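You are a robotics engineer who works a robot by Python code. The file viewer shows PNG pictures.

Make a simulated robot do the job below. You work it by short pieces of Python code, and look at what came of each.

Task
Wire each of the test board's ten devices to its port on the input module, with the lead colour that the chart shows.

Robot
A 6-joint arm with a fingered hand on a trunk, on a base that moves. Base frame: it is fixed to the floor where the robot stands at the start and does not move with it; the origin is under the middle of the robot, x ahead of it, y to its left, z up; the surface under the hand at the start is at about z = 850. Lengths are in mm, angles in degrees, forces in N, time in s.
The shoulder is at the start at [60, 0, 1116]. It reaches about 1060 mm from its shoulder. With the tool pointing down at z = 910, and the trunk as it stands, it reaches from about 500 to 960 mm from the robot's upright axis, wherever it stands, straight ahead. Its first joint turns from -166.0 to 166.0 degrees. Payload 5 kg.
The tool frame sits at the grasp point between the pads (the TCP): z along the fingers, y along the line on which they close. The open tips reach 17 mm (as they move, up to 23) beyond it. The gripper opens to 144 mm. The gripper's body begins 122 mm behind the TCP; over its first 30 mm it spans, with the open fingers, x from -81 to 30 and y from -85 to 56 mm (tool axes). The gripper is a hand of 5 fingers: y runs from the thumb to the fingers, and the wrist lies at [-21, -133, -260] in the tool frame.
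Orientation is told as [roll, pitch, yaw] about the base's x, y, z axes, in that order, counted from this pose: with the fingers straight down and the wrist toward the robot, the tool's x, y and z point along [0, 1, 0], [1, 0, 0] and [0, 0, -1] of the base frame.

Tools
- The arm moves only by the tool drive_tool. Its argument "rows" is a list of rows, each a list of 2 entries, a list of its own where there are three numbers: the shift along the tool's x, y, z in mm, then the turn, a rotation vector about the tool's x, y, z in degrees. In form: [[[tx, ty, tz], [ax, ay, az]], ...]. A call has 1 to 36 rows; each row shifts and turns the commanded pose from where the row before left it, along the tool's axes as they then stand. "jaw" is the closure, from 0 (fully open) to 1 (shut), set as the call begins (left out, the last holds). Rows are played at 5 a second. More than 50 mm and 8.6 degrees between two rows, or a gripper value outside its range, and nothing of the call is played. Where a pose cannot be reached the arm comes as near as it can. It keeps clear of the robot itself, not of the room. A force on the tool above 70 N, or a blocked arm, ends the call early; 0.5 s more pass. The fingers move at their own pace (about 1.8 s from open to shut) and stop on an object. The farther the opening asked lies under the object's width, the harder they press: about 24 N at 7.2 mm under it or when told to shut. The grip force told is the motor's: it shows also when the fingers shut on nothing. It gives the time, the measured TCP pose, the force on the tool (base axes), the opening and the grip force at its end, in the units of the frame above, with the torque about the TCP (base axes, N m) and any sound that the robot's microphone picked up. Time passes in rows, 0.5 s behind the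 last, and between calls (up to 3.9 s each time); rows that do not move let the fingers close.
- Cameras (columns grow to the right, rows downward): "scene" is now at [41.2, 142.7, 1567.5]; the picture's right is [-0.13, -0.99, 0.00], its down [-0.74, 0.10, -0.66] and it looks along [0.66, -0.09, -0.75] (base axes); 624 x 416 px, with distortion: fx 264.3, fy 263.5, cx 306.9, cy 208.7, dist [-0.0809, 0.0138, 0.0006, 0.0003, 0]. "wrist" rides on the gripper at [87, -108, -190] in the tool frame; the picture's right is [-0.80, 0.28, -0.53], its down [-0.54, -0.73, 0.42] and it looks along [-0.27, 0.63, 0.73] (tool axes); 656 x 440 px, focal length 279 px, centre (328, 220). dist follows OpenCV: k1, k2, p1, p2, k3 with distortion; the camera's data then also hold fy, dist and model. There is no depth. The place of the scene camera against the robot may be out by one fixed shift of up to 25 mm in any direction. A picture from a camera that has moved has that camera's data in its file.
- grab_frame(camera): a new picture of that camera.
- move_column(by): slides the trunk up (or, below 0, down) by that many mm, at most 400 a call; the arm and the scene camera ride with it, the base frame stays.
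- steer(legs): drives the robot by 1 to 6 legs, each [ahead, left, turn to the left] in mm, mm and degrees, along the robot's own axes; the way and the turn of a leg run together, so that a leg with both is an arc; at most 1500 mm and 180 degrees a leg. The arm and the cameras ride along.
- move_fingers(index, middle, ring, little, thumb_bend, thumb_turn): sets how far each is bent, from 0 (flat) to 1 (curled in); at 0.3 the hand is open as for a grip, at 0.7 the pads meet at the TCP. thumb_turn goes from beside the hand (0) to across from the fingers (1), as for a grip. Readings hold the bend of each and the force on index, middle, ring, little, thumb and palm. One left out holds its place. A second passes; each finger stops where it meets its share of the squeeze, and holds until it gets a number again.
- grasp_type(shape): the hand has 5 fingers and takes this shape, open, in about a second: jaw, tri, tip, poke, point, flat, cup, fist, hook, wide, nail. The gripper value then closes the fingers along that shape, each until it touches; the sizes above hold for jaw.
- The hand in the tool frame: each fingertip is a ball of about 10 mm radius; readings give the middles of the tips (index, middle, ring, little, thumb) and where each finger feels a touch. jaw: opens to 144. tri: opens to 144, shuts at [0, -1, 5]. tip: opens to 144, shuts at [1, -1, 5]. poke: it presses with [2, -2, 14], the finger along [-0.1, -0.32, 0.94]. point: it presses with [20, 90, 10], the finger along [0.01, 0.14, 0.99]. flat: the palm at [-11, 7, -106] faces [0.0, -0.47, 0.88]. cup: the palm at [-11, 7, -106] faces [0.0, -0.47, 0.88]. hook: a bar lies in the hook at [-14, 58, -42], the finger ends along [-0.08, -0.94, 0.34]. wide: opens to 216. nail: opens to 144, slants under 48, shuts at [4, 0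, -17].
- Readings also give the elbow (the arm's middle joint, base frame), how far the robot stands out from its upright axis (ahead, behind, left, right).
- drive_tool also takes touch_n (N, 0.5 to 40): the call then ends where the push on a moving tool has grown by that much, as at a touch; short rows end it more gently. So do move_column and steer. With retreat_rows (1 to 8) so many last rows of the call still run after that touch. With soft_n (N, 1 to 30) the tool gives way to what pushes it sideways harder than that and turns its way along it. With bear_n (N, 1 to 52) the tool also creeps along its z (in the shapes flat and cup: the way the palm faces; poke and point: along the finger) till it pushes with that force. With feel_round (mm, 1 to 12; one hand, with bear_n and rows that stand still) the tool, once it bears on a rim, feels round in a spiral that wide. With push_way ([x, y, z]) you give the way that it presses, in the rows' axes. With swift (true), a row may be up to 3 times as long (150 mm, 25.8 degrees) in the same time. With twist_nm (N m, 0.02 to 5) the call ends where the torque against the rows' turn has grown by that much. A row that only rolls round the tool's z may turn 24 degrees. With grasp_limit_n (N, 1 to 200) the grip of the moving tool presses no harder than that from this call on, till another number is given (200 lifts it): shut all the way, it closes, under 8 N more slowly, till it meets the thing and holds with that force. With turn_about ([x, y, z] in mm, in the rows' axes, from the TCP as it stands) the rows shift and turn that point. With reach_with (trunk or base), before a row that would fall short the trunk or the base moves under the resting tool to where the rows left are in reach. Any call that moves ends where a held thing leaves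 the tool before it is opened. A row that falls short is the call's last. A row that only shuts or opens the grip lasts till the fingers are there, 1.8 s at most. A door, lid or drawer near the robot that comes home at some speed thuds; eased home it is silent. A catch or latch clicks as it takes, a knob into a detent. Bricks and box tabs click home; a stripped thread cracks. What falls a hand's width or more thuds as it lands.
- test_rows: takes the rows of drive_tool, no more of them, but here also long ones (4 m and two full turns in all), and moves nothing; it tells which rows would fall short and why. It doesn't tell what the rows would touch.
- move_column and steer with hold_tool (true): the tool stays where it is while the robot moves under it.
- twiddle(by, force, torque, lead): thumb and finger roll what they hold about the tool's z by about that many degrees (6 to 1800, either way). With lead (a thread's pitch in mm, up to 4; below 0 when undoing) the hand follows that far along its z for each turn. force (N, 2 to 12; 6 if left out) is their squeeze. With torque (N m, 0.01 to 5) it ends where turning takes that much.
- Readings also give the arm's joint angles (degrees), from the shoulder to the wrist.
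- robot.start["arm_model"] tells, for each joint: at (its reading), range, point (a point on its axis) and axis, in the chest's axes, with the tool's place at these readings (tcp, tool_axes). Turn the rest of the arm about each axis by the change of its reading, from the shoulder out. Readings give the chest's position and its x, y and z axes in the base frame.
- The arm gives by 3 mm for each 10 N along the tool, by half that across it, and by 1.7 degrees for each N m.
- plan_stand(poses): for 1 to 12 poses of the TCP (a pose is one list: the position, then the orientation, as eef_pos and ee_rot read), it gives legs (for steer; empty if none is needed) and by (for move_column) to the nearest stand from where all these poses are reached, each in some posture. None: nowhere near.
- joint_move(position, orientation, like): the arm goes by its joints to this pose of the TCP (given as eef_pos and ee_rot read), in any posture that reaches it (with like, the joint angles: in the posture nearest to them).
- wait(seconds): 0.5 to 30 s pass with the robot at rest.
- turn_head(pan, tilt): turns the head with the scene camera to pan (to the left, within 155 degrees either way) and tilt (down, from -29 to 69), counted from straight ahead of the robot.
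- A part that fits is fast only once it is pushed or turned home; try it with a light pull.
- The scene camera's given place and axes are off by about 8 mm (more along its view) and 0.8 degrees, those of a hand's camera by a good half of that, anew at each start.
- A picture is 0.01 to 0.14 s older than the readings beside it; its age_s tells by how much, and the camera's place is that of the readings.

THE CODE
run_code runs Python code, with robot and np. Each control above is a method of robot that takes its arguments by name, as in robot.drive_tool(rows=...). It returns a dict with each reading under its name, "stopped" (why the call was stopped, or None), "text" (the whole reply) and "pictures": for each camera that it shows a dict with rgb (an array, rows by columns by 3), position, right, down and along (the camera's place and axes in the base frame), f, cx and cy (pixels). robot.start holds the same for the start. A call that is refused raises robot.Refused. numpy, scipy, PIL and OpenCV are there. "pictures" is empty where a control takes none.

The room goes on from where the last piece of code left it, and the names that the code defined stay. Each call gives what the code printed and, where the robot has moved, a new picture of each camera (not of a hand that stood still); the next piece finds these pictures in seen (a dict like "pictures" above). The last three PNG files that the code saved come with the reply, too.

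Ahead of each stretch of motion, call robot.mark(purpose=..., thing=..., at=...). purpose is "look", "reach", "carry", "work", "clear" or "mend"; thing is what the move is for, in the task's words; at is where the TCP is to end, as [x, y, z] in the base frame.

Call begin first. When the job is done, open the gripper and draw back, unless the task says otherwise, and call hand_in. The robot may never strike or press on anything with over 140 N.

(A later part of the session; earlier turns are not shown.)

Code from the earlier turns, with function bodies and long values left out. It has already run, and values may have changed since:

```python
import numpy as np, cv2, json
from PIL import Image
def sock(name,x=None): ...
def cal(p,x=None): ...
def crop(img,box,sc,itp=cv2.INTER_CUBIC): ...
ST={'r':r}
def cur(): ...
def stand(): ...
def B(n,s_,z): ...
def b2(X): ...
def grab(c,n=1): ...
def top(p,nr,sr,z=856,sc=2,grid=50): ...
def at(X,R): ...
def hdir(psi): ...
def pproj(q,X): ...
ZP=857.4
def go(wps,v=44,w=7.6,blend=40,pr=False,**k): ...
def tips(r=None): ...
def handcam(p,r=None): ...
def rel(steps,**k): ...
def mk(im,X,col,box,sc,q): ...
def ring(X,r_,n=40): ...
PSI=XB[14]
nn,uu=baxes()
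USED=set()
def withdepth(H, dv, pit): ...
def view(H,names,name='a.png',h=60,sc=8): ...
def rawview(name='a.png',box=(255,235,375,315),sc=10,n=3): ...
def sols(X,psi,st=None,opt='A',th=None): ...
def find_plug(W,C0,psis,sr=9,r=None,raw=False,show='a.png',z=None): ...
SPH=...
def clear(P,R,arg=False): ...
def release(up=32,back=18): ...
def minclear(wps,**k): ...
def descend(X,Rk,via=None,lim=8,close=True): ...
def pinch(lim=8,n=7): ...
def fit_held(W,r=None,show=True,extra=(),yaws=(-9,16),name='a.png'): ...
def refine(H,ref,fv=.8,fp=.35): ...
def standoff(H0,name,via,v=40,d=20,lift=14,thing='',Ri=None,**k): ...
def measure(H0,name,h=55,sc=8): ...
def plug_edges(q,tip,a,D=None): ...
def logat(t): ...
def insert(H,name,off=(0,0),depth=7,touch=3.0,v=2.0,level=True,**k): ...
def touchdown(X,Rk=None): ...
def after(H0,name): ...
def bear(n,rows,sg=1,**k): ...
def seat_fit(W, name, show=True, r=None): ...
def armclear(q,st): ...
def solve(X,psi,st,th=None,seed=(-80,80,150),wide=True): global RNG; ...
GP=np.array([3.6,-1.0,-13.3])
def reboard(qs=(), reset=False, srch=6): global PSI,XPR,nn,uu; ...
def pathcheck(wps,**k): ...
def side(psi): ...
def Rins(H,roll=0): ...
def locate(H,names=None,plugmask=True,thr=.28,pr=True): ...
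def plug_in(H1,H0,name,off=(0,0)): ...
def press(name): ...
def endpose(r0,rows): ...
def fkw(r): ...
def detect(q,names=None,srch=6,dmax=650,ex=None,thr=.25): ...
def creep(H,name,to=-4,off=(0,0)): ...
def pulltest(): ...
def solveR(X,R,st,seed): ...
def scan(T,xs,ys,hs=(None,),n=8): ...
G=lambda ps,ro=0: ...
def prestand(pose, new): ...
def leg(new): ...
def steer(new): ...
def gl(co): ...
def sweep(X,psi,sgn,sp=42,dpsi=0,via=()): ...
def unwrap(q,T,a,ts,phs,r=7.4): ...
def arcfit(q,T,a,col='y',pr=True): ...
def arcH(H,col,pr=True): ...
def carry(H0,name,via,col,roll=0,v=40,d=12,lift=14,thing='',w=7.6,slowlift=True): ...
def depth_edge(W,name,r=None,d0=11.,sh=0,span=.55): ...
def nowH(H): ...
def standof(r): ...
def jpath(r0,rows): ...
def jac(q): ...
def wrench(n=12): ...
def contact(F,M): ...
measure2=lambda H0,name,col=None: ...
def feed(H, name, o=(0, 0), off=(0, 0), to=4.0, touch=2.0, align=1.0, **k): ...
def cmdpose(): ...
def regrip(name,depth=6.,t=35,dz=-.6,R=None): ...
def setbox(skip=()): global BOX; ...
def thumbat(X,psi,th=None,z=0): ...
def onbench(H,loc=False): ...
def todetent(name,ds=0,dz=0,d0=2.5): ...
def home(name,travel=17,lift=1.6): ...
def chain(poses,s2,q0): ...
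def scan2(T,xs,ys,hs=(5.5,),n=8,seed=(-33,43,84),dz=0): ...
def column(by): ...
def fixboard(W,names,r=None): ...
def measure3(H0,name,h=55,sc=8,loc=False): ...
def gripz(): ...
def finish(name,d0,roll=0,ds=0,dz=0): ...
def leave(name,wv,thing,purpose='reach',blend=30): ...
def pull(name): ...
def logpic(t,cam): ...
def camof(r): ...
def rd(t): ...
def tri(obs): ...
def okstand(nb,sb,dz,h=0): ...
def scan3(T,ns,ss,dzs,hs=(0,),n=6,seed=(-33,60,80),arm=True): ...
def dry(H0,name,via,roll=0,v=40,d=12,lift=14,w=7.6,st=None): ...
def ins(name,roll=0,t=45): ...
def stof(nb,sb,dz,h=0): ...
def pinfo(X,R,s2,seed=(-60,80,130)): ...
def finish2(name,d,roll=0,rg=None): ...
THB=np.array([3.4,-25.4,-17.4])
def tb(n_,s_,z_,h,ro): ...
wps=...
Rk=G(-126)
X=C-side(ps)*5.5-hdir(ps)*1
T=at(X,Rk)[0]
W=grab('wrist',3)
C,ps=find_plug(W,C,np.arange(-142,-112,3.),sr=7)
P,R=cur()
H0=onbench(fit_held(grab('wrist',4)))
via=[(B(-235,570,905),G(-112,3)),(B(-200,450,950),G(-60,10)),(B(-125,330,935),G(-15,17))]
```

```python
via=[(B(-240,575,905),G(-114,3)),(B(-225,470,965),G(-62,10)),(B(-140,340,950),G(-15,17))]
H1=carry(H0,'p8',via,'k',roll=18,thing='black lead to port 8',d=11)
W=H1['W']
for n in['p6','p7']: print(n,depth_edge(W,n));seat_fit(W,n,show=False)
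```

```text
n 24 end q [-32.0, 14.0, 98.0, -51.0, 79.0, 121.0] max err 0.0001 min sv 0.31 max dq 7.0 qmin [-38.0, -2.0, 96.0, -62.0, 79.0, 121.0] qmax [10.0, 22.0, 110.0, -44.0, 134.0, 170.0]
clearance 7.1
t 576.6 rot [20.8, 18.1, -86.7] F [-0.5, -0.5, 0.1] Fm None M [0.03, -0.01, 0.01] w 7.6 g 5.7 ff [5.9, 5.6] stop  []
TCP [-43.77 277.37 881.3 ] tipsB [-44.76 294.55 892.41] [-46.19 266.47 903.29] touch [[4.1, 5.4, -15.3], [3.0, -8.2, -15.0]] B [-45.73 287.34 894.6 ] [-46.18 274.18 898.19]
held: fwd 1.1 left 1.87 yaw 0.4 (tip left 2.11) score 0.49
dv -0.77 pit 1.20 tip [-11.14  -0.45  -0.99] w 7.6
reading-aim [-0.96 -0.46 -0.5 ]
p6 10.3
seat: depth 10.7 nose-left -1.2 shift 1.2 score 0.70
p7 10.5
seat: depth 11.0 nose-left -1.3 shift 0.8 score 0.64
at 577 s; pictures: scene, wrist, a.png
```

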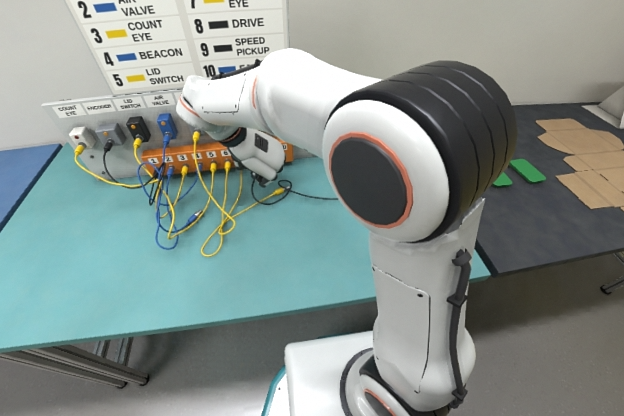

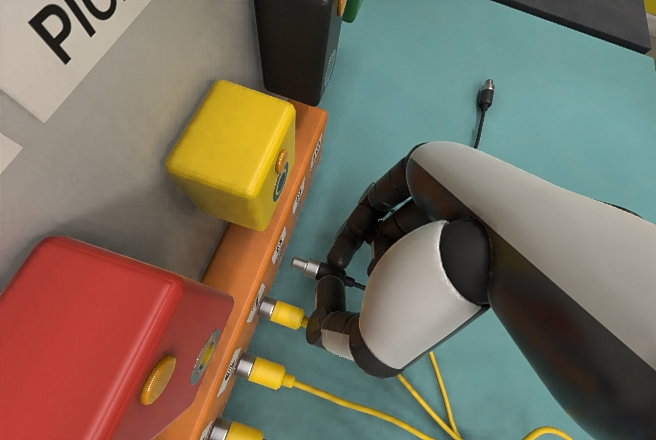

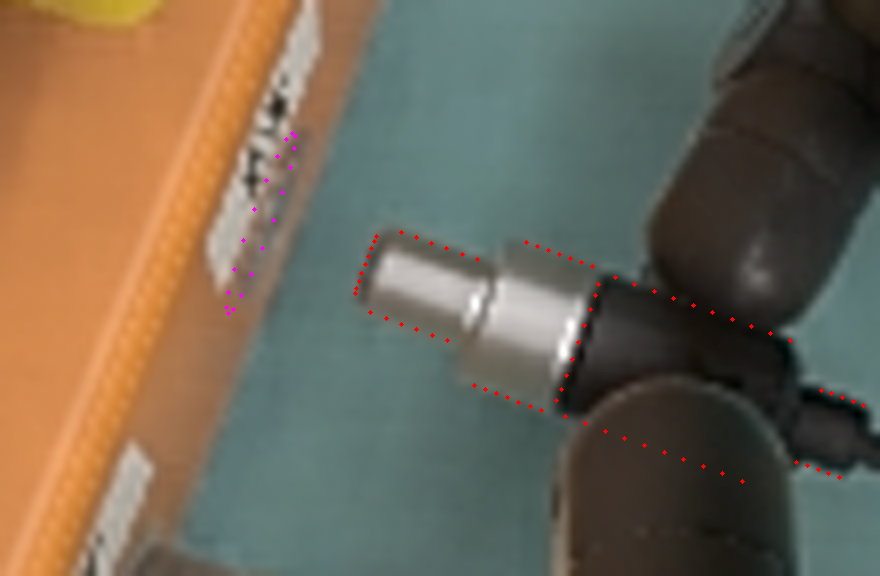

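```python
fixboard(grab('wrist',4),['p6','p7']);setbox()
H1=measure3(H0,'p8')
d=feed(H1,'p8',o=(-.25,.4),off=(-.2,0),to=5,touch=2.3)
```

```text
seat: depth 10.7 nose-left -1.2 shift 1.2 score 0.70
seat: depth 11.0 nose-left -1.2 shift 0.8 score 0.64
board moved n -1.0 s 1.2
held: fwd 1.1 left 1.87 yaw 0.4 (tip left 2.11) score 0.49
dv -0.77 pit 1.19 tip [-10.14  -1.67  -0.99] w 7.6
t 578.8 rot [20.8, 18.1, -85.8] F [-0.4, -0.1, -1.4] Fm None M [0.0, 0.0, -0.02] w 7.8 g 7.7 ff [6.8, 6.9] stop stopped in row 8: the force on the tool changed by as much as was aske []
rows 10 tip [1.16 0.36 0.15] edge depth 1.1
TCP [-31.46 278.72 883.  ] tipsB [-32.18 295.91 894.11] [-34.06 267.86 904.99] touch [[3.9, 4.6, -15.0], [2.9, -9.8, -15.9]] B [-33.32 287.84 896.22] [-34.31 274.28 901.15]
held: fwd 2.9 left 1.80 yaw 0.7 (tip left 2.21) score 0.50
at 580 s; pictures: scene, wrist, a.png
```

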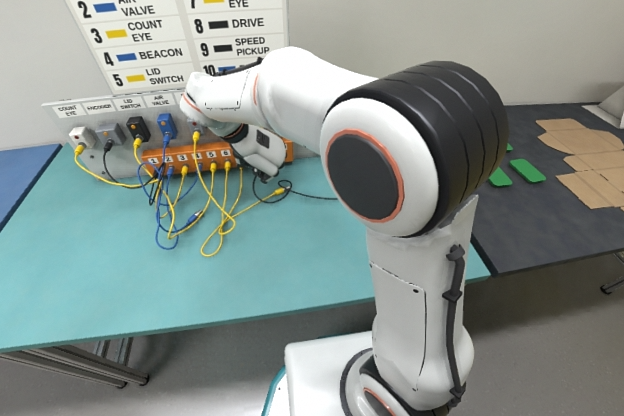

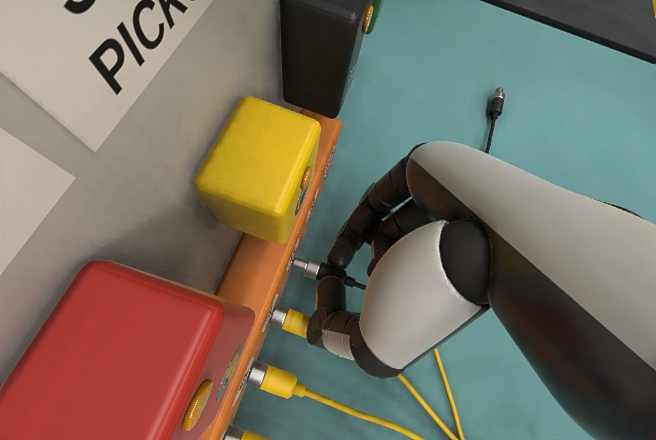

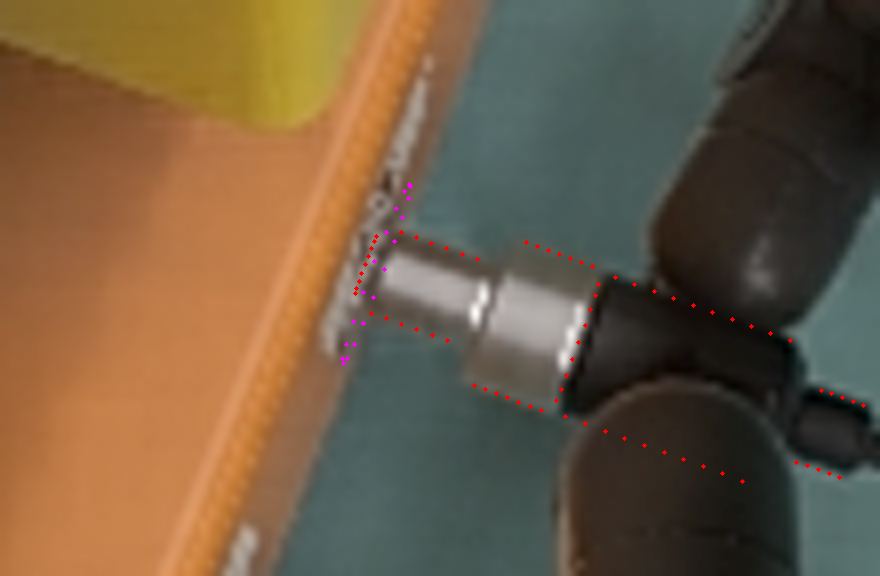

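```python
W=grab('wrist',3);print([depth_edge(W,n) for n in('p6','p7')])
r=rel([(.9,0,0),(1.1,0,0),(1.1,0,0),(1.1,0,0)],touch_n=3.5);tips()
W=grab('wrist',3);d=depth_edge(W,'p8',d0=3);print('edge',d,[depth_edge(W,n) for n in('p6','p7')]);Hx=fit_held(W,show=False,yaws=(-12,14));view(nowH(H1),['p8'],h=55)
```

```text
[np.float64(11.8), np.float64(12.1)]
t 581.0 rot [20.8, 18.1, -85.8] F [-3.6, 0.8, 1.2] Fm None M [0.02, -0.07, -0.01] w 7.2 g 11.5 ff [7.6, 7.8] stop  []
TCP [-28.75 277.66 882.7 ] tipsB [-29.47 294.86 893.81] [-31.62 267.13 905.04] touch [[4.3, 4.8, -15.2], [2.5, -8.4, -14.2]] B [-30.32 287.09 896.17] [-31.38 274.03 898.77]
edge 3.5 [np.float64(11.7), np.float64(11.9)]
held: fwd -0.2 left 2.00 yaw 3.2 (tip left 3.85) score 0.54
at 581 s; pictures: scene, wrist, a.png
```

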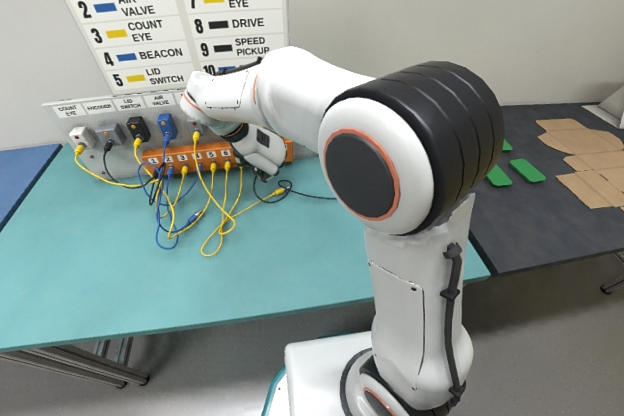

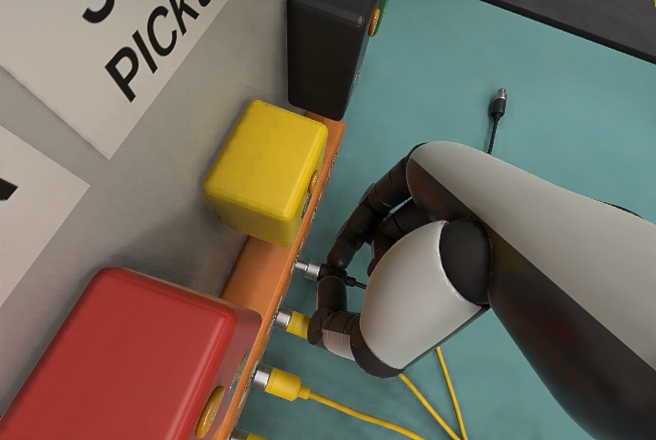

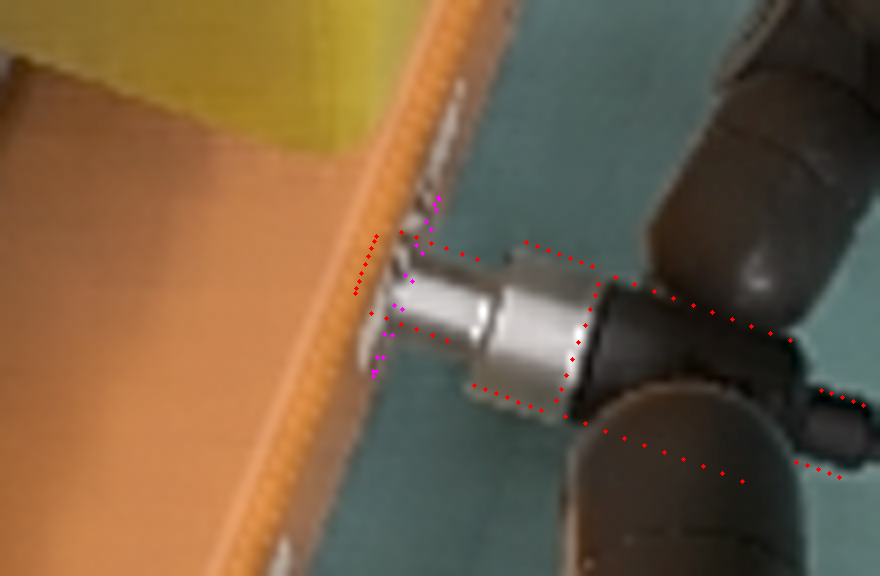

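```python
d=todetent('p8',ds=-.3,dz=-.6,d0=3.8)
if d>4.3: print(finish2('p8',d,roll=18))
print(sorted(USED))
```

```text
t 582.1 rot [20.4, 18.2, -85.9] F [-5.6, -2.2, 0.4] Fm None M [0.01, -0.08, -0.05] w 7.0 g 17.8 ff [15.8, 15.1] stop  []
TCP [-25.95 278.93 882.4 ] tipsB [-26.19 295.87 895.19] [-28.14 269.27 904.72] touch [[5.1, 5.2, -15.0], [3.6, -7.9, -15.8]] B [-26.62 288.81 895.82] [-28.03 276.4  900.13]
edge depth 6.0
t 583.9 rot [20.2, 18.1, -86.4] F [-17.3, -1.8, 3.7] Fm [-18.34, -2.82, 2.59] M [-0.01, -0.16, -0.14] w 5.9 g 23.4 ff [22.3, 22.4] stop  []
TCP [-14.89 277.66 883.5 ] tipsB [-13.84 295.01 895.27] [-22.21 268.24 904.3 ] touch [[6.2, 6.5, -8.4], [-0.6, -9.2, -13.1]] B [-12.25 287.03 891.01] [-19.82 272.51 897.85]
edge depth 9.6
seat: depth 9.2 nose-left 3.6 shift -0.9 score 0.33
NO SNAP
False
['d1', 'd2', 'd3', 'd4', 'd5', 'p1', 'p2', 'p3', 'p4', 'p5', 'p6', 'p7']
at 584 s; pictures: scene, wrist, a.png
```

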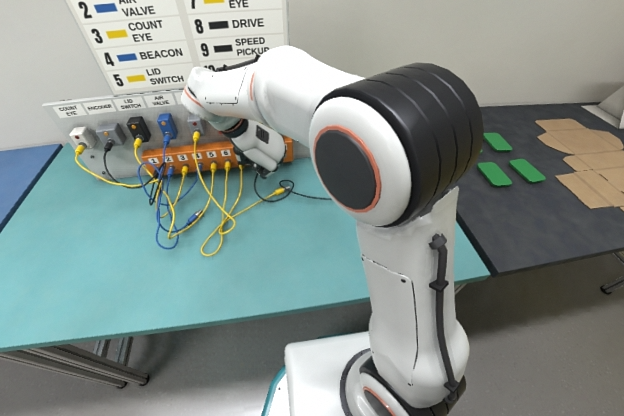

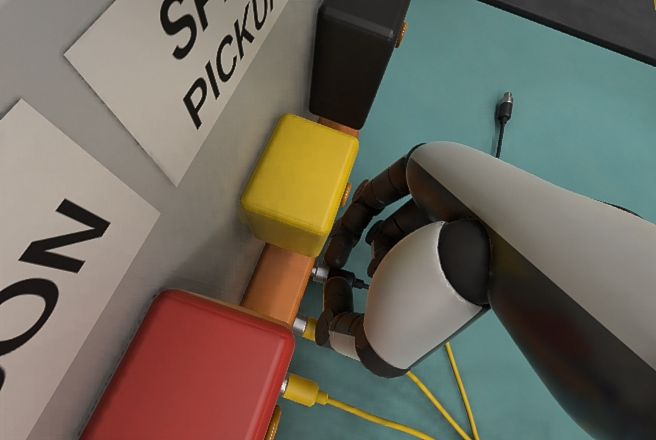

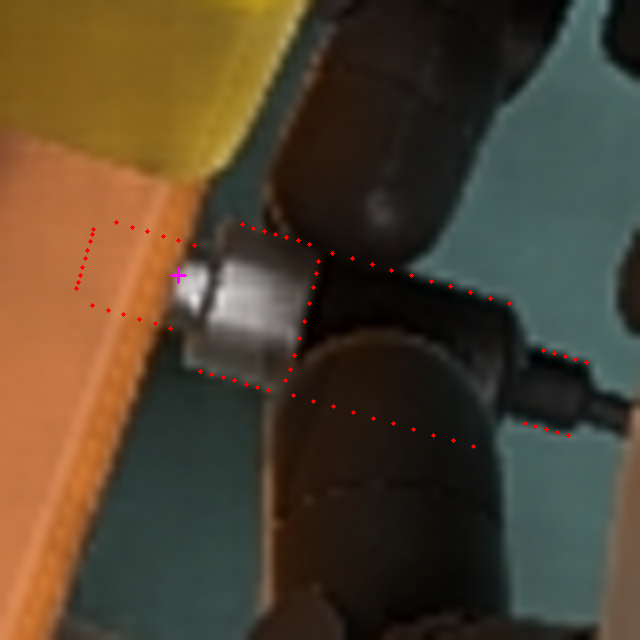

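```python
if regrip('p8',depth=8.5,t=36.5,R=G(PSI-3,18)):
    W=grab('wrist',2);d=depth_edge(W,'p8',d0=8.5);print(d)
    if home('p8',travel=22.5-d,lift=1.2):
        f,d=pull('p8')
        if d>10.3 and f>1.5: USED.add('p8')
print(sorted(USED))
```

```text
shift [-15.38  -0.44  -0.02]
GP off [-25.87   0.09   2.94]
depth 8.6
t 587.2 rot [22.3, 18.1, -86.9] F [-0.6, 0.6, 0.0] Fm [-0.34, -0.02, 0.31] M [0.01, 0.0, 0.03] w 8.2 g 13.0 ff [11.9, 10.2] stop  []
TCP [-24.13 276.59 885.  ] tipsB [-25.44 293.94 897.01] [-27.6  267.57 907.4 ] touch [[1.9, 6.6, -10.6], [2.0, -7.0, -11.1]] B [-26.77 286.04 892.96] [-26.36 273.27 897.66]
8.5
t 589.1 rot [22.2, 18.2, -87.2] F [-13.7, -1.2, -0.8] Fm [-13.09, -1.38, 0.04] M [-0.01, -0.15, -0.05] w 8.0 g 24.2 ff [20.9, 20.9] stop  [('heard', 'snap')]
TCP [-15.26 276.22 884.4 ] tipsB [-17.98 293.86 895.81] [-22.7  267.19 906.63] touch [[2.5, 6.4, -10.2], [1.4, -6.8, -11.0]] B [-17.21 285.46 892.27] [-17.97 272.98 896.7 ]
edge depth 12.3
seat: depth 12.1 nose-left 1.3 shift -1.6 score 0.34
t 590.8 rot [22.1, 18.1, -87.0] F [-2.9, 1.6, -0.2] Fm [0.73, 1.68, -0.15] M [-0.04, 0.04, -0.03] w 7.2 g 24.0 ff [18.5, 19.4] stop  []
pull -2.7 N, edge depth 11.5
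['d1', 'd2', 'd3', 'd4', 'd5', 'p1', 'p2', 'p3', 'p4', 'p5', 'p6', 'p7']
at 591 s; pictures: scene, wrist, a.png
```

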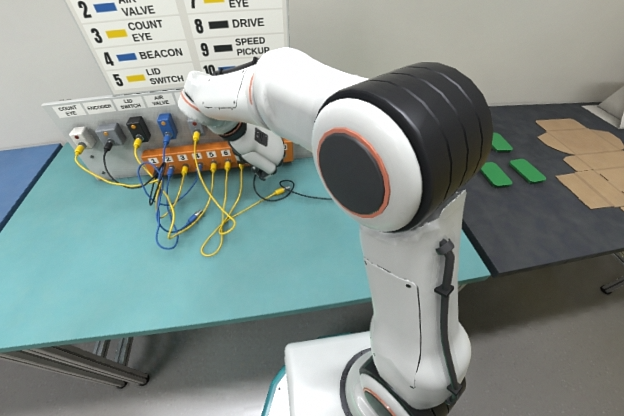

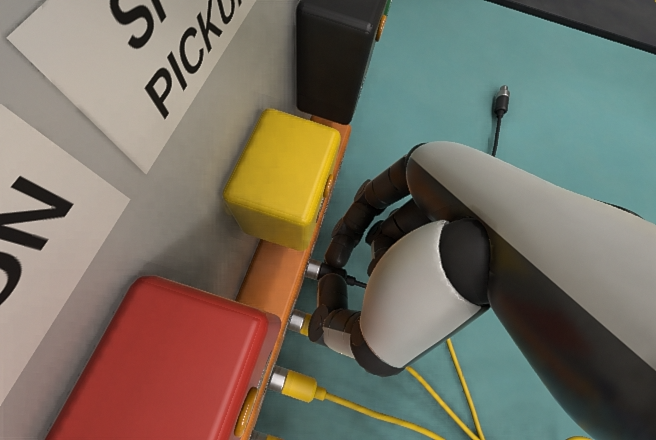

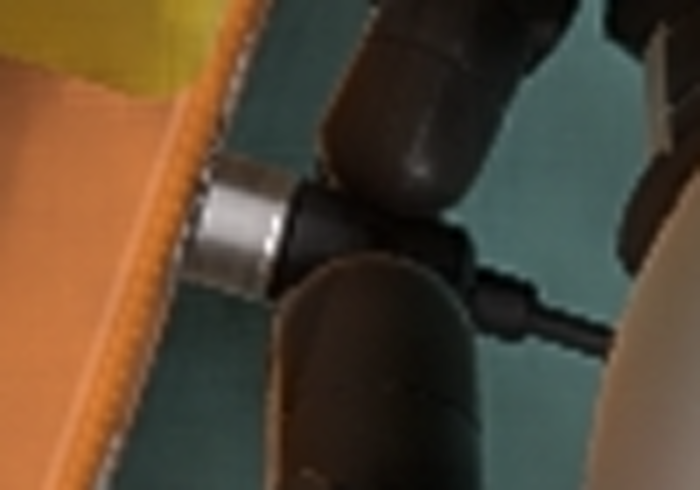

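```python
r=rel([(-1.3,0,0),(-1.1,0,0),(0,0,0),(0,0,0),(0,0,0)]);f=np.array(r['mean force'])@nn
W=grab('wrist',4);d=depth_edge(W,'p8');print('pull',f,d)
if f>1.5 and d>10.3: USED.add('p8')
S=grab('scene',4)
Image.fromarray(top(handcam(W)[0],(-300,50),(400,800),sc=2.5,grid=50)).save('a.png')
Image.fromarray(top(S,(-400,120),(-50,650),sc=1.8,grid=50)).save('b.png')
C,ps=find_plug(W,B(-160,600,ZP),np.arange(-125,-75,4.),sr=25,show='c.png')
```

```text
t 591.8 rot [22.1, 18.1, -86.8] F [3.1, 2.5, 0.1] Fm [3.2, 1.97, 0.4] M [-0.05, 0.12, 0.06] w 6.9 g 23.7 ff [18.4, 19.3] stop  []
pull 3.369666157904013 11.5
plug [-169.26  559.17  857.4 ] psi -86.7 score 0.47
at 592 s; pictures: scene, wrist, a.png, b.png, c.png
```

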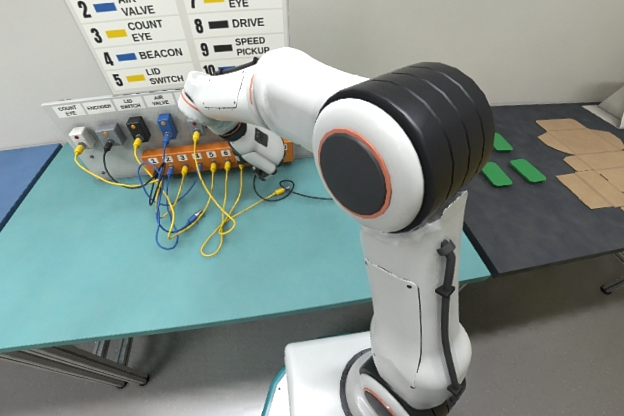

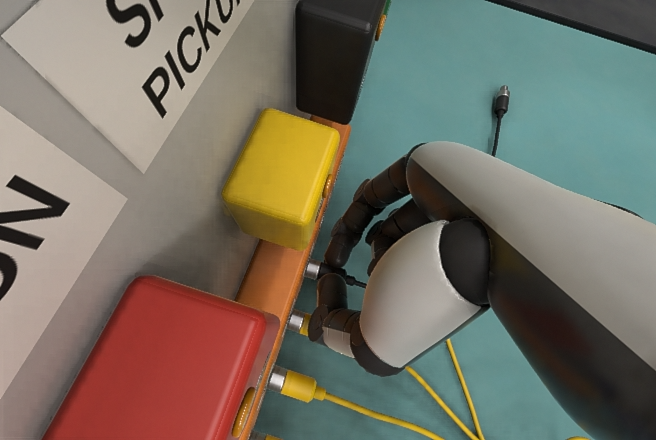

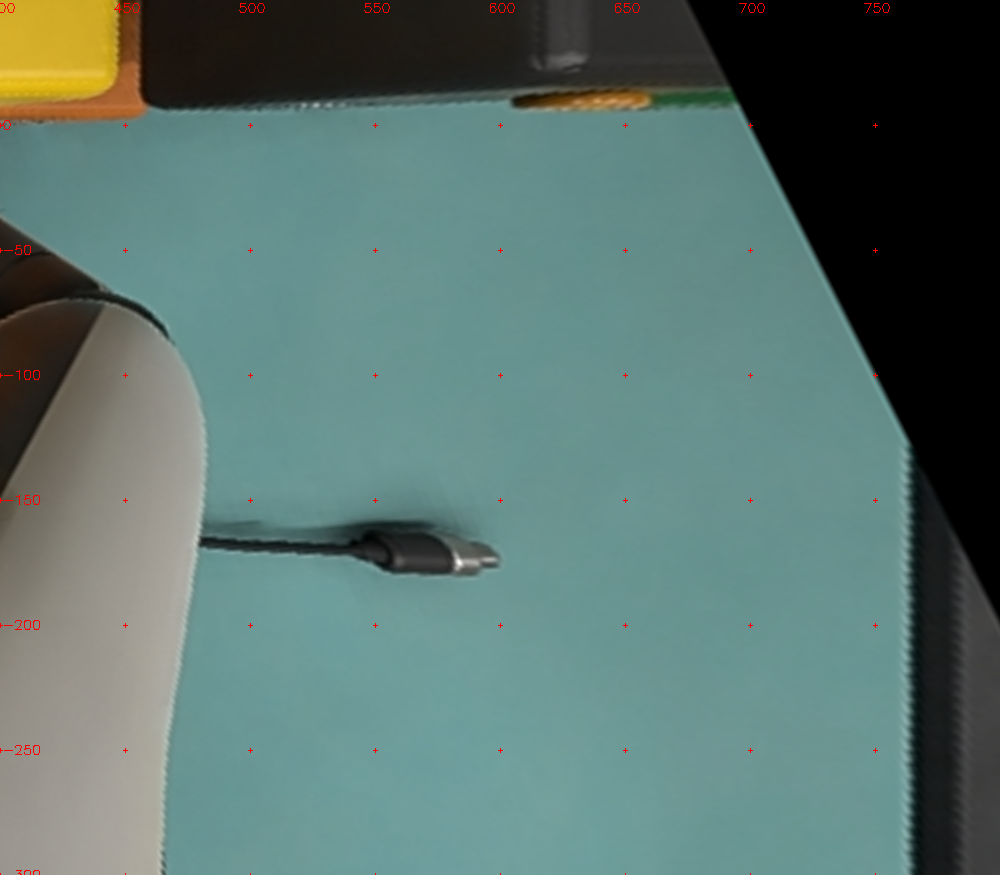

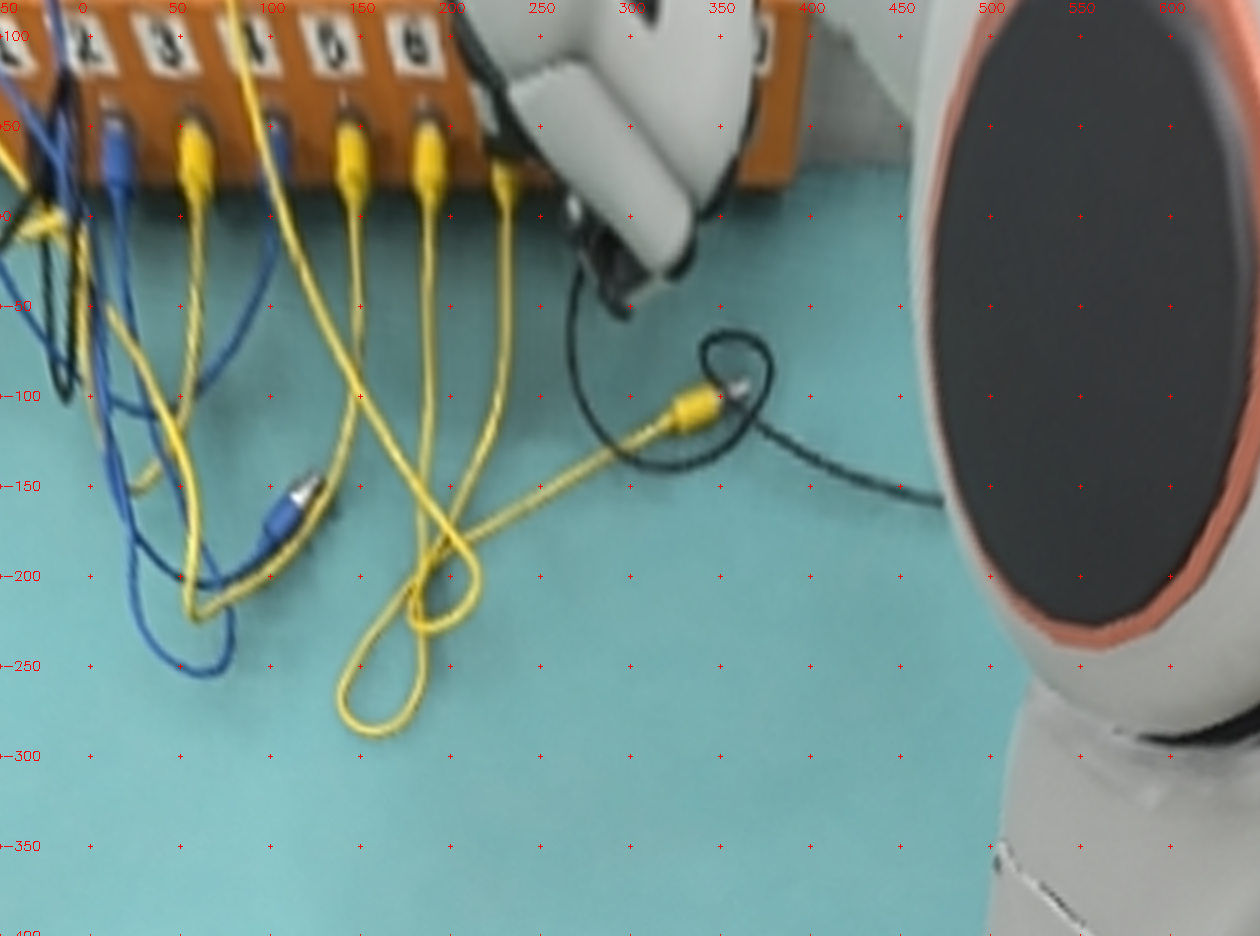

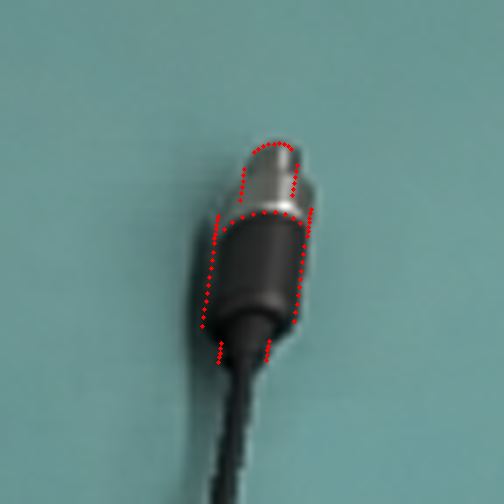

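```python
setbox();K2b=C.copy()
for h in(-84,-88,-91):
    for ro in(4,7,10,12): print(h,ro,pinfo(K2b,G(h,ro),stand()),clear(*at(K2b,G(h,ro)),arg=True))
print(pinfo(*ins('d10'),stand()))
print(SPH.round(0))
```

```text
-84 4 [-6, 21, 97, -56, 120, 154] e 0.000 sv 0.34 arm 6 hand 6 (5.8, (np.int64(4), np.int64(24)))
-84 7 [-6, 19, 99, -54, 115, 157] e 0.000 sv 0.36 arm 19 hand 19 (19.2, (np.int64(4), np.int64(24)))
-84 10 [-6, 17, 102, -52, 111, 161] e 0.000 sv 0.37 arm 32 hand 33 (32.6, (np.int64(4), np.int64(24)))
-84 12 [-6, 16, 103, -50, 108, 163] e 0.000 sv 0.38 arm 41 hand 42 (41.5, (np.int64(4), np.int64(24)))
-88 4 [-5, 23, 96, -55, 122, 155] e 0.000 sv 0.34 arm -1 hand -1 (-1.0, (np.int64(4), np.int64(24)))
-88 7 [-5, 20, 98, -53, 117, 159] e 0.000 sv 0.35 arm 12 hand 12 (12.3, (np.int64(4), np.int64(24)))
-88 10 [-5, 18, 100, -51, 113, 162] e 0.000 sv 0.36 arm 25 hand 26 (25.6, (np.int64(4), np.int64(24)))
-88 12 [-5, 17, 102, -50, 110, 164] e 0.000 sv 0.37 arm 34 hand 34 (34.5, (np.int64(4), np.int64(24)))
-91 4 [-4, 23, 95, -55, 123, 157] e 0.000 sv 0.33 arm -6 hand -6 (-5.7, (np.int64(4), np.int64(24)))
-91 7 [-4, 21, 97, -52, 118, 160] e 0.000 sv 0.35 arm 7 hand 8 (7.5, (np.int64(4), np.int64(24)))
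-91 10 [-4, 19, 99, -50, 114, 164] e 0.000 sv 0.36 arm 20 hand 21 (20.7, (np.int64(4), np.int64(24)))
-91 12 [-4, 18, 101, -49, 111, 166] e 0.000 sv 0.37 arm 29 hand 29 (29.5, (np.int64(4), np.int64(24)))
[-15, 2, 103, -69, 86, 102] e 0.000 sv 0.38 arm 119 hand 34
[[   4.   23.  -16.   10.]
 [   3.   50.  -28.   12.]
 [   5.   66.  -58.   13.]
 [   4.  -24.  -17.   11.]
 [   3.  -50.  -28.   13.]
 [   2.  -68.  -55.   15.]
 [   3.  -70.  -80.   22.]
 [   3.  -66. -110.   28.]
 [   5.  -60. -135.   28.]
 [   5.   45. -100.   20.]
 [ -20.   40. -105.   20.]
 [ -45.   35. -110.   20.]
 [ -62.   25. -115.   20.]
 [   5.    0. -135.   26.]
 [ -55.  -10. -150.   27.]
 [ -13.   25.  -55.   12.]
 [ -13.   -3.  -52.   12.]
 [ -13.   48.  -70.   12.]
 [ -36.   22.  -64.   12.]
 [ -36.   45.  -75.   12.]
 [ -55.   15.  -75.   11.]
 [ -58.   38.  -85.   11.]
 [ -21.  -70. -180.   42.]
 [ -21. -105. -222.   48.]
 [ -21. -133. -260.   55.]
 [  87. -108. -189.   17.]
 [  33. -109. -207.   14.]]
at 592 s; pictures: none, as the robot has not moved
```

```python
wv=[at(B(-130,350,965),G(-18,15)),at(B(-185,490,950),G(-62,10)),at(K2b+[0,0,36],G(-89,8))]
r=leave('p8',wv,'black lead, free end');tips()
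W=grab('wrist',3);C,ps=find_plug(W,K2b,np.arange(-102,-72,3.),sr=9)
Image.fromarray(top(handcam(W)[0],(-260,-80),(460,660),sc=4,grid=20)).save('c.png')
```

```text
n 14 end q [-5.0, 18.0, 96.0, -56.0, 123.0, 156.0] max err 0.0 min sv 0.33 max dq 6.8 qmin [-33.0, 3.0, 95.0, -62.0, 82.0, 120.0] qmax [-5.0, 18.0, 104.0, -52.0, 123.0, 156.0]
clear [20, 51, 78, 100, 109, 112, 114, 116, 118, 117, 96, 72, 46, 34]
t 596.9 rot [21.8, 7.8, -179.2] F [0.5, 0.2, -0.8] Fm None M [0.0, -0.03, 0.0] w 25.9 g 0.1 ff [0.0, 0.0] stop  []
TCP [-165.45  561.06  881.5 ] tipsB [-190.74  556.55  893.52] [-143.96  558.39  902.76] touch [] B
plug [-169.38  558.72  857.4 ] psi -86.6 score 0.45
at 597 s; pictures: scene, wrist, a.png, c.png
```

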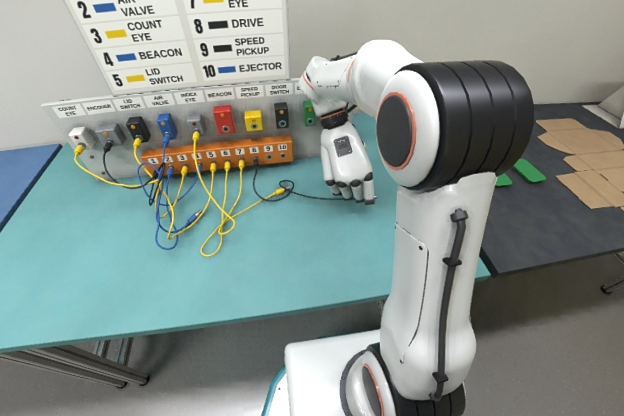

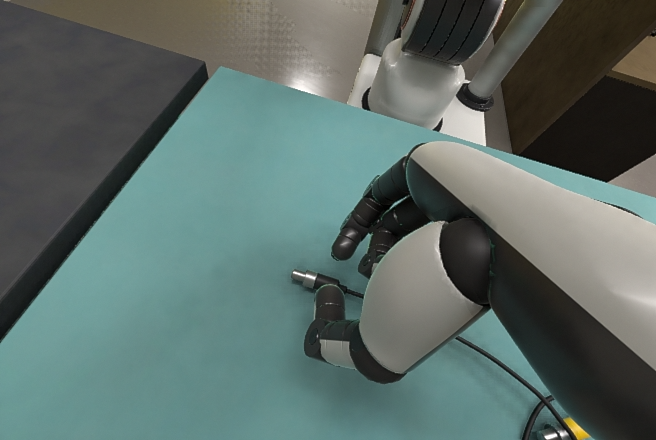

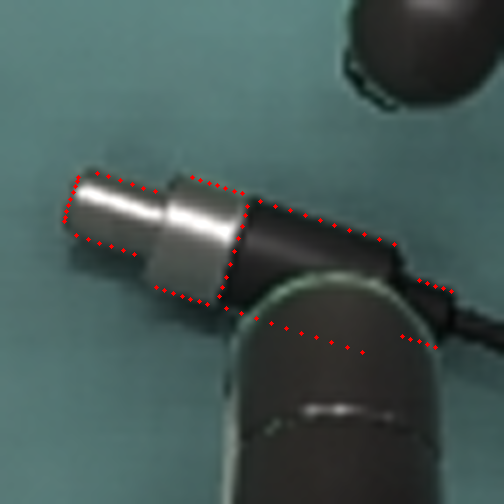

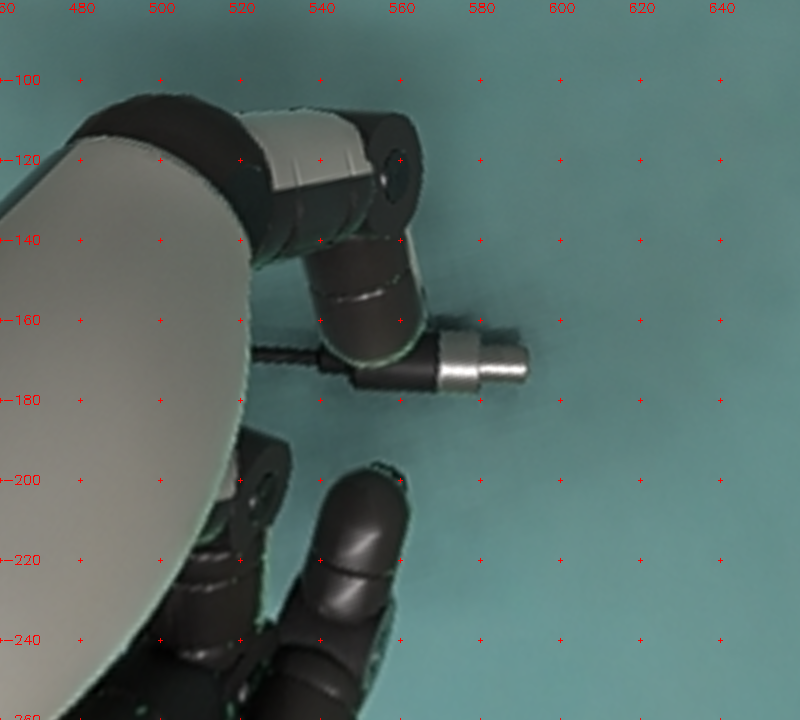

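```python
Rk=G(-89.5,7.5)
robot.mark(purpose='reach',thing='black lead, free end',at=at(C,Rk)[0].tolist())
descend(C+[0,0,2.5]-hdir(ps)*.5,Rk,close=False)
pinch(13,7)
H0=onbench(fit_held(grab('wrist',4)))
via=[(B(-195,580,920),G(-78,7)),(B(-195,560,990),G(-40,3)),(B(-125,520,1005),G(-8))]
dry(H0,'d10',via,roll=0,d=11)
```

```text
t 599.2 rot [22.2, 7.6, -179.4] F [0.4, 0.2, 0.8] Fm None M [0.01, 0.0, 0.0] w 25.9 g 0.0 ff [0.8, 0.1] stop stopped in row 4: the force on the tool changed by as much as was aske []
TCP [-170.53  561.59  847.7 ] tipsB [-195.45  556.05  860.34] [-148.94  558.88  868.85] touch [[-4.0, 27.9, -7.8]] B [-198.29  552.61  849.67]
t 602.5 rot [22.1, 7.7, -179.4] F [1.4, 0.5, 3.4] Fm [0.25, -0.12, 3.27] M [0.02, 0.02, -0.02] w 6.0 g 13.3 ff [11.2, 13.0] stop  []
TCP [-169.66  560.97  846.4 ] tipsB [-183.52  557.85  860.9 ] [-154.86  558.04  866.7 ] touch [[2.8, 5.4, -10.5], [2.9, -9.5, -10.9]] B [-176.32  559.05  856.36] [-161.66  560.21  858.76]
held: fwd 0.1 left 3.33 yaw 0.4 (tip left 3.57) score 0.38
on bench: dv -3.37 pit -0.14
n 19 end q [-15.0, 1.0, 104.0, -68.0, 84.0, 100.0] max err 0.0002 min sv 0.35 max dq 8.6 qmin [-21.0, -10.0, 97.0, -75.0, 84.0, 100.0] qmax [-5.0, 20.0, 114.0, -53.0, 124.0, 159.0]
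  clear [19, 40, 80, 105, 123, 143, 154, 164, 165, 160, 151, 144, 132, 101, 65, 48, 41, 37, 34]
at 602 s; pictures: scene, wrist, a.png
```

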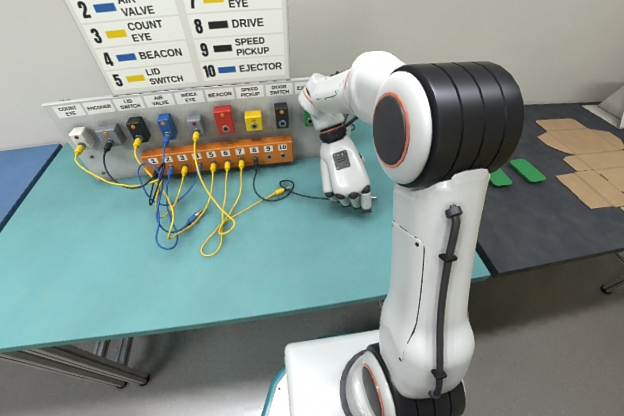

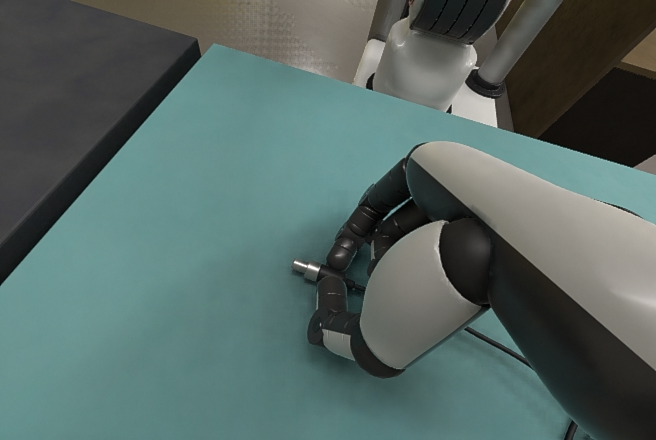

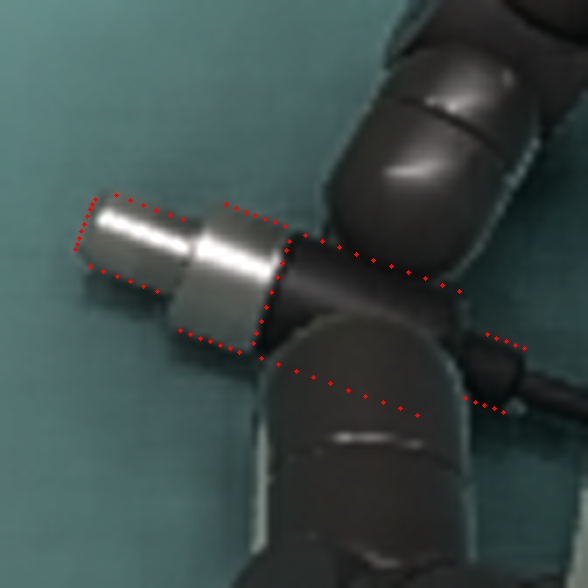

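```python
H1=carry(H0,'d10',via,'k',roll=0,thing='black lead to DRIVE',d=11,v=32,w=6.5)
Hl=locate(H1)
```

```text
n 21 end q [-15.0, 1.0, 104.0, -68.0, 84.0, 100.0] max err 0.0002 min sv 0.34 max dq 7.2 qmin [-21.0, -10.0, 97.0, -75.0, 84.0, 100.0] qmax [-5.0, 20.0, 114.0, -53.0, 124.0, 159.0]
clearance 19.0
t 607.2 rot [22.0, -0.1, -84.9] F [-0.2, 0.0, 1.0] Fm None M [-0.04, 0.05, 0.03] w 5.7 g 6.2 ff [5.6, 6.2] stop  []
TCP [-43.91 515.79 989.8 ] tipsB [ -45.32  528.25 1005.99] [ -47.94  498.64 1007.95] touch [[2.1, 5.2, -11.0], [1.9, -8.5, -11.2]] B [ -46.1   520.96 1000.79] [ -46.3   507.26 1000.88]
held: fwd -0.2 left 3.79 yaw -0.4 (tip left 3.54) score 0.45
dv -4.02 pit 0.38 tip [-12.57   0.98  -0.44] w 5.7
reading-aim [-1.45  0.76 -0.13]
no sockets
at 607 s; pictures: scene, wrist, a.png
```

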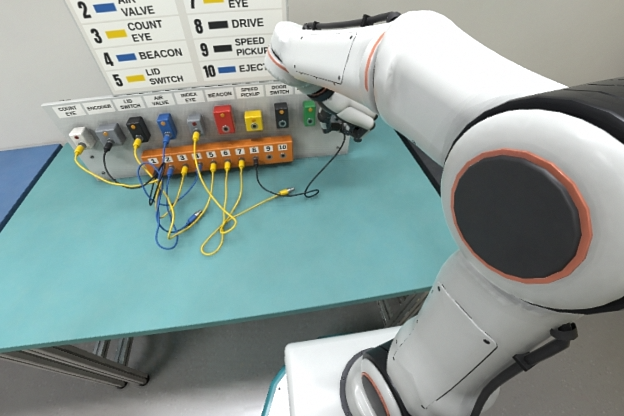

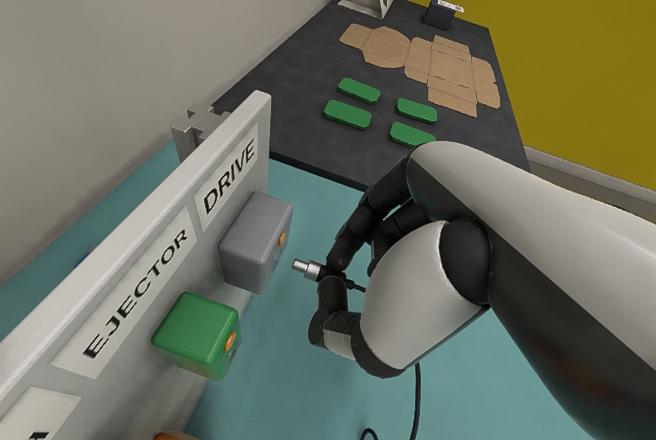

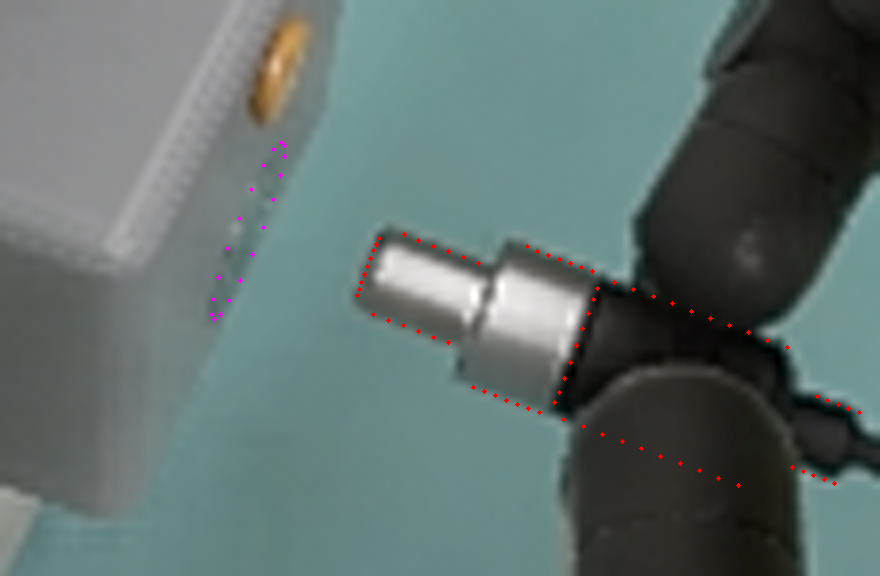

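```python
W=grab('wrist',10);q=cal(handcam(W)[0]);ims=[]
for nm in['d10','d9']:
    c=np.round(pproj(q,sock(nm))[0]).astype(int);box=(c[0]-20,c[1]-30,c[0]+20,c[1]+26);im=crop(W['rgb'],box,12).astype(float)
    lo,hi=np.percentile(im,[2,98]);im=np.clip((im-lo)/(hi-lo)*255,0,255).astype(np.uint8);im2=im.copy();mk(im2,ring(sock(nm),9.3,20),(255,0,255),box,12,q);ims+=[im,im2]
Image.fromarray(np.hstack(ims)).save('a.png')
```

```text
at 607 s; pictures: a.png
```

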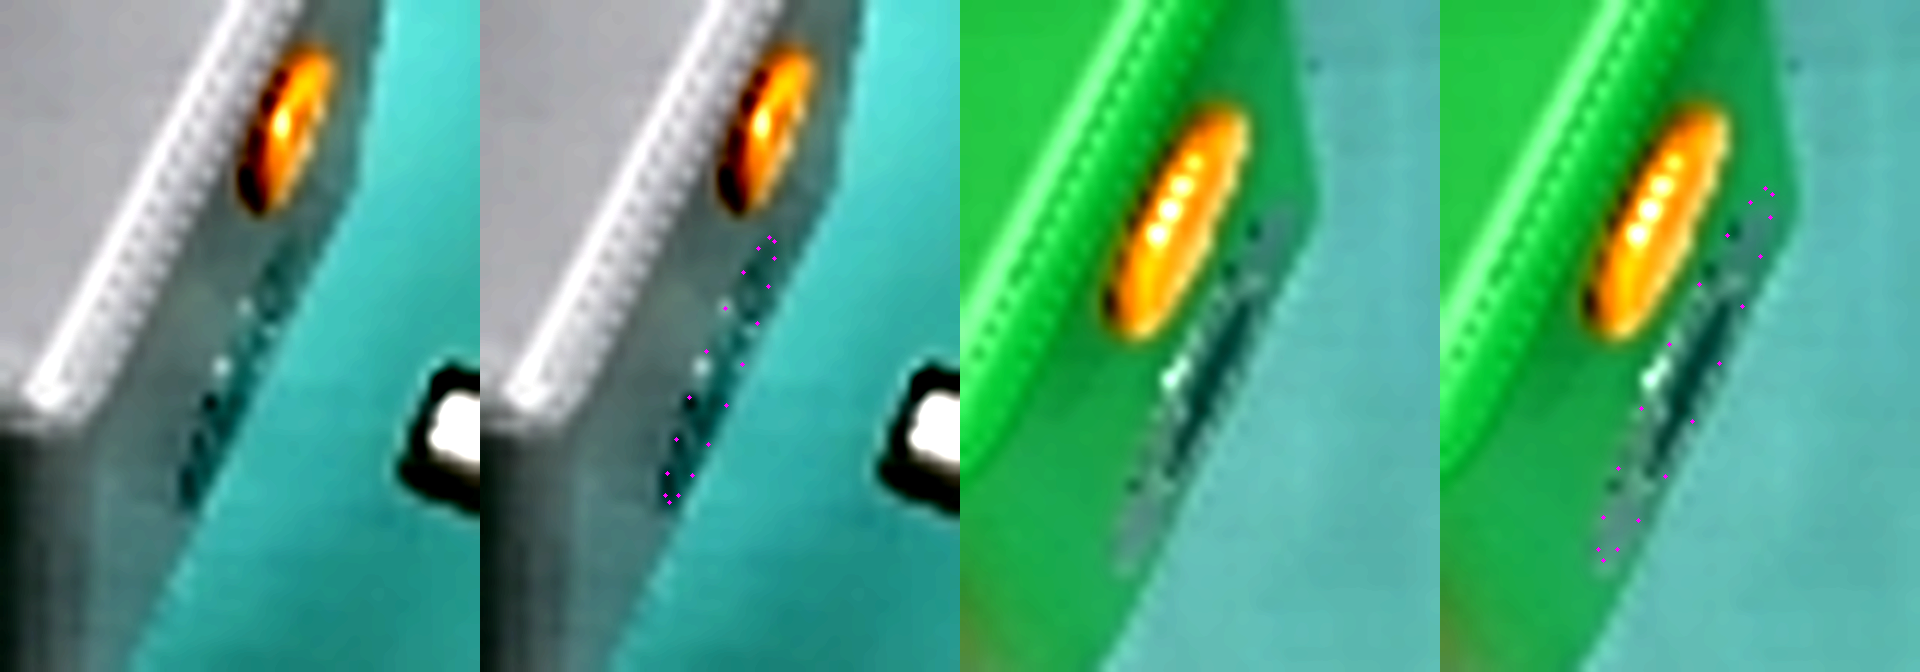

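```python
d=feed(H1,'d10',o=(.4,.6),off=(-.5,0),to=5,touch=2.3)
```

```text
t 609.4 rot [21.5, 0.1, -84.4] F [-0.7, -0.1, 0.5] Fm None M [0.01, -0.02, 0.04] w 5.2 g 7.0 ff [6.0, 6.0] stop stopped in row 9: the force on the tool changed by as much as was aske []
rows 11 tip [ 2.43 -1.44 -0.11] edge depth 2.9
TCP [-28.76 513.89 989.9 ] tipsB [ -29.92  526.43 1006.06] [ -32.79  496.84 1008.15] touch [[3.4, 6.3, -10.5], [2.5, -9.0, -9.8]] B [ -29.42  520.21 1000.9 ] [-30.07 504.91 999.95]
held: fwd 0.2 left 3.81 yaw -0.8 (tip left 3.35) score 0.41
at 609 s; pictures: scene, wrist, a.png
```

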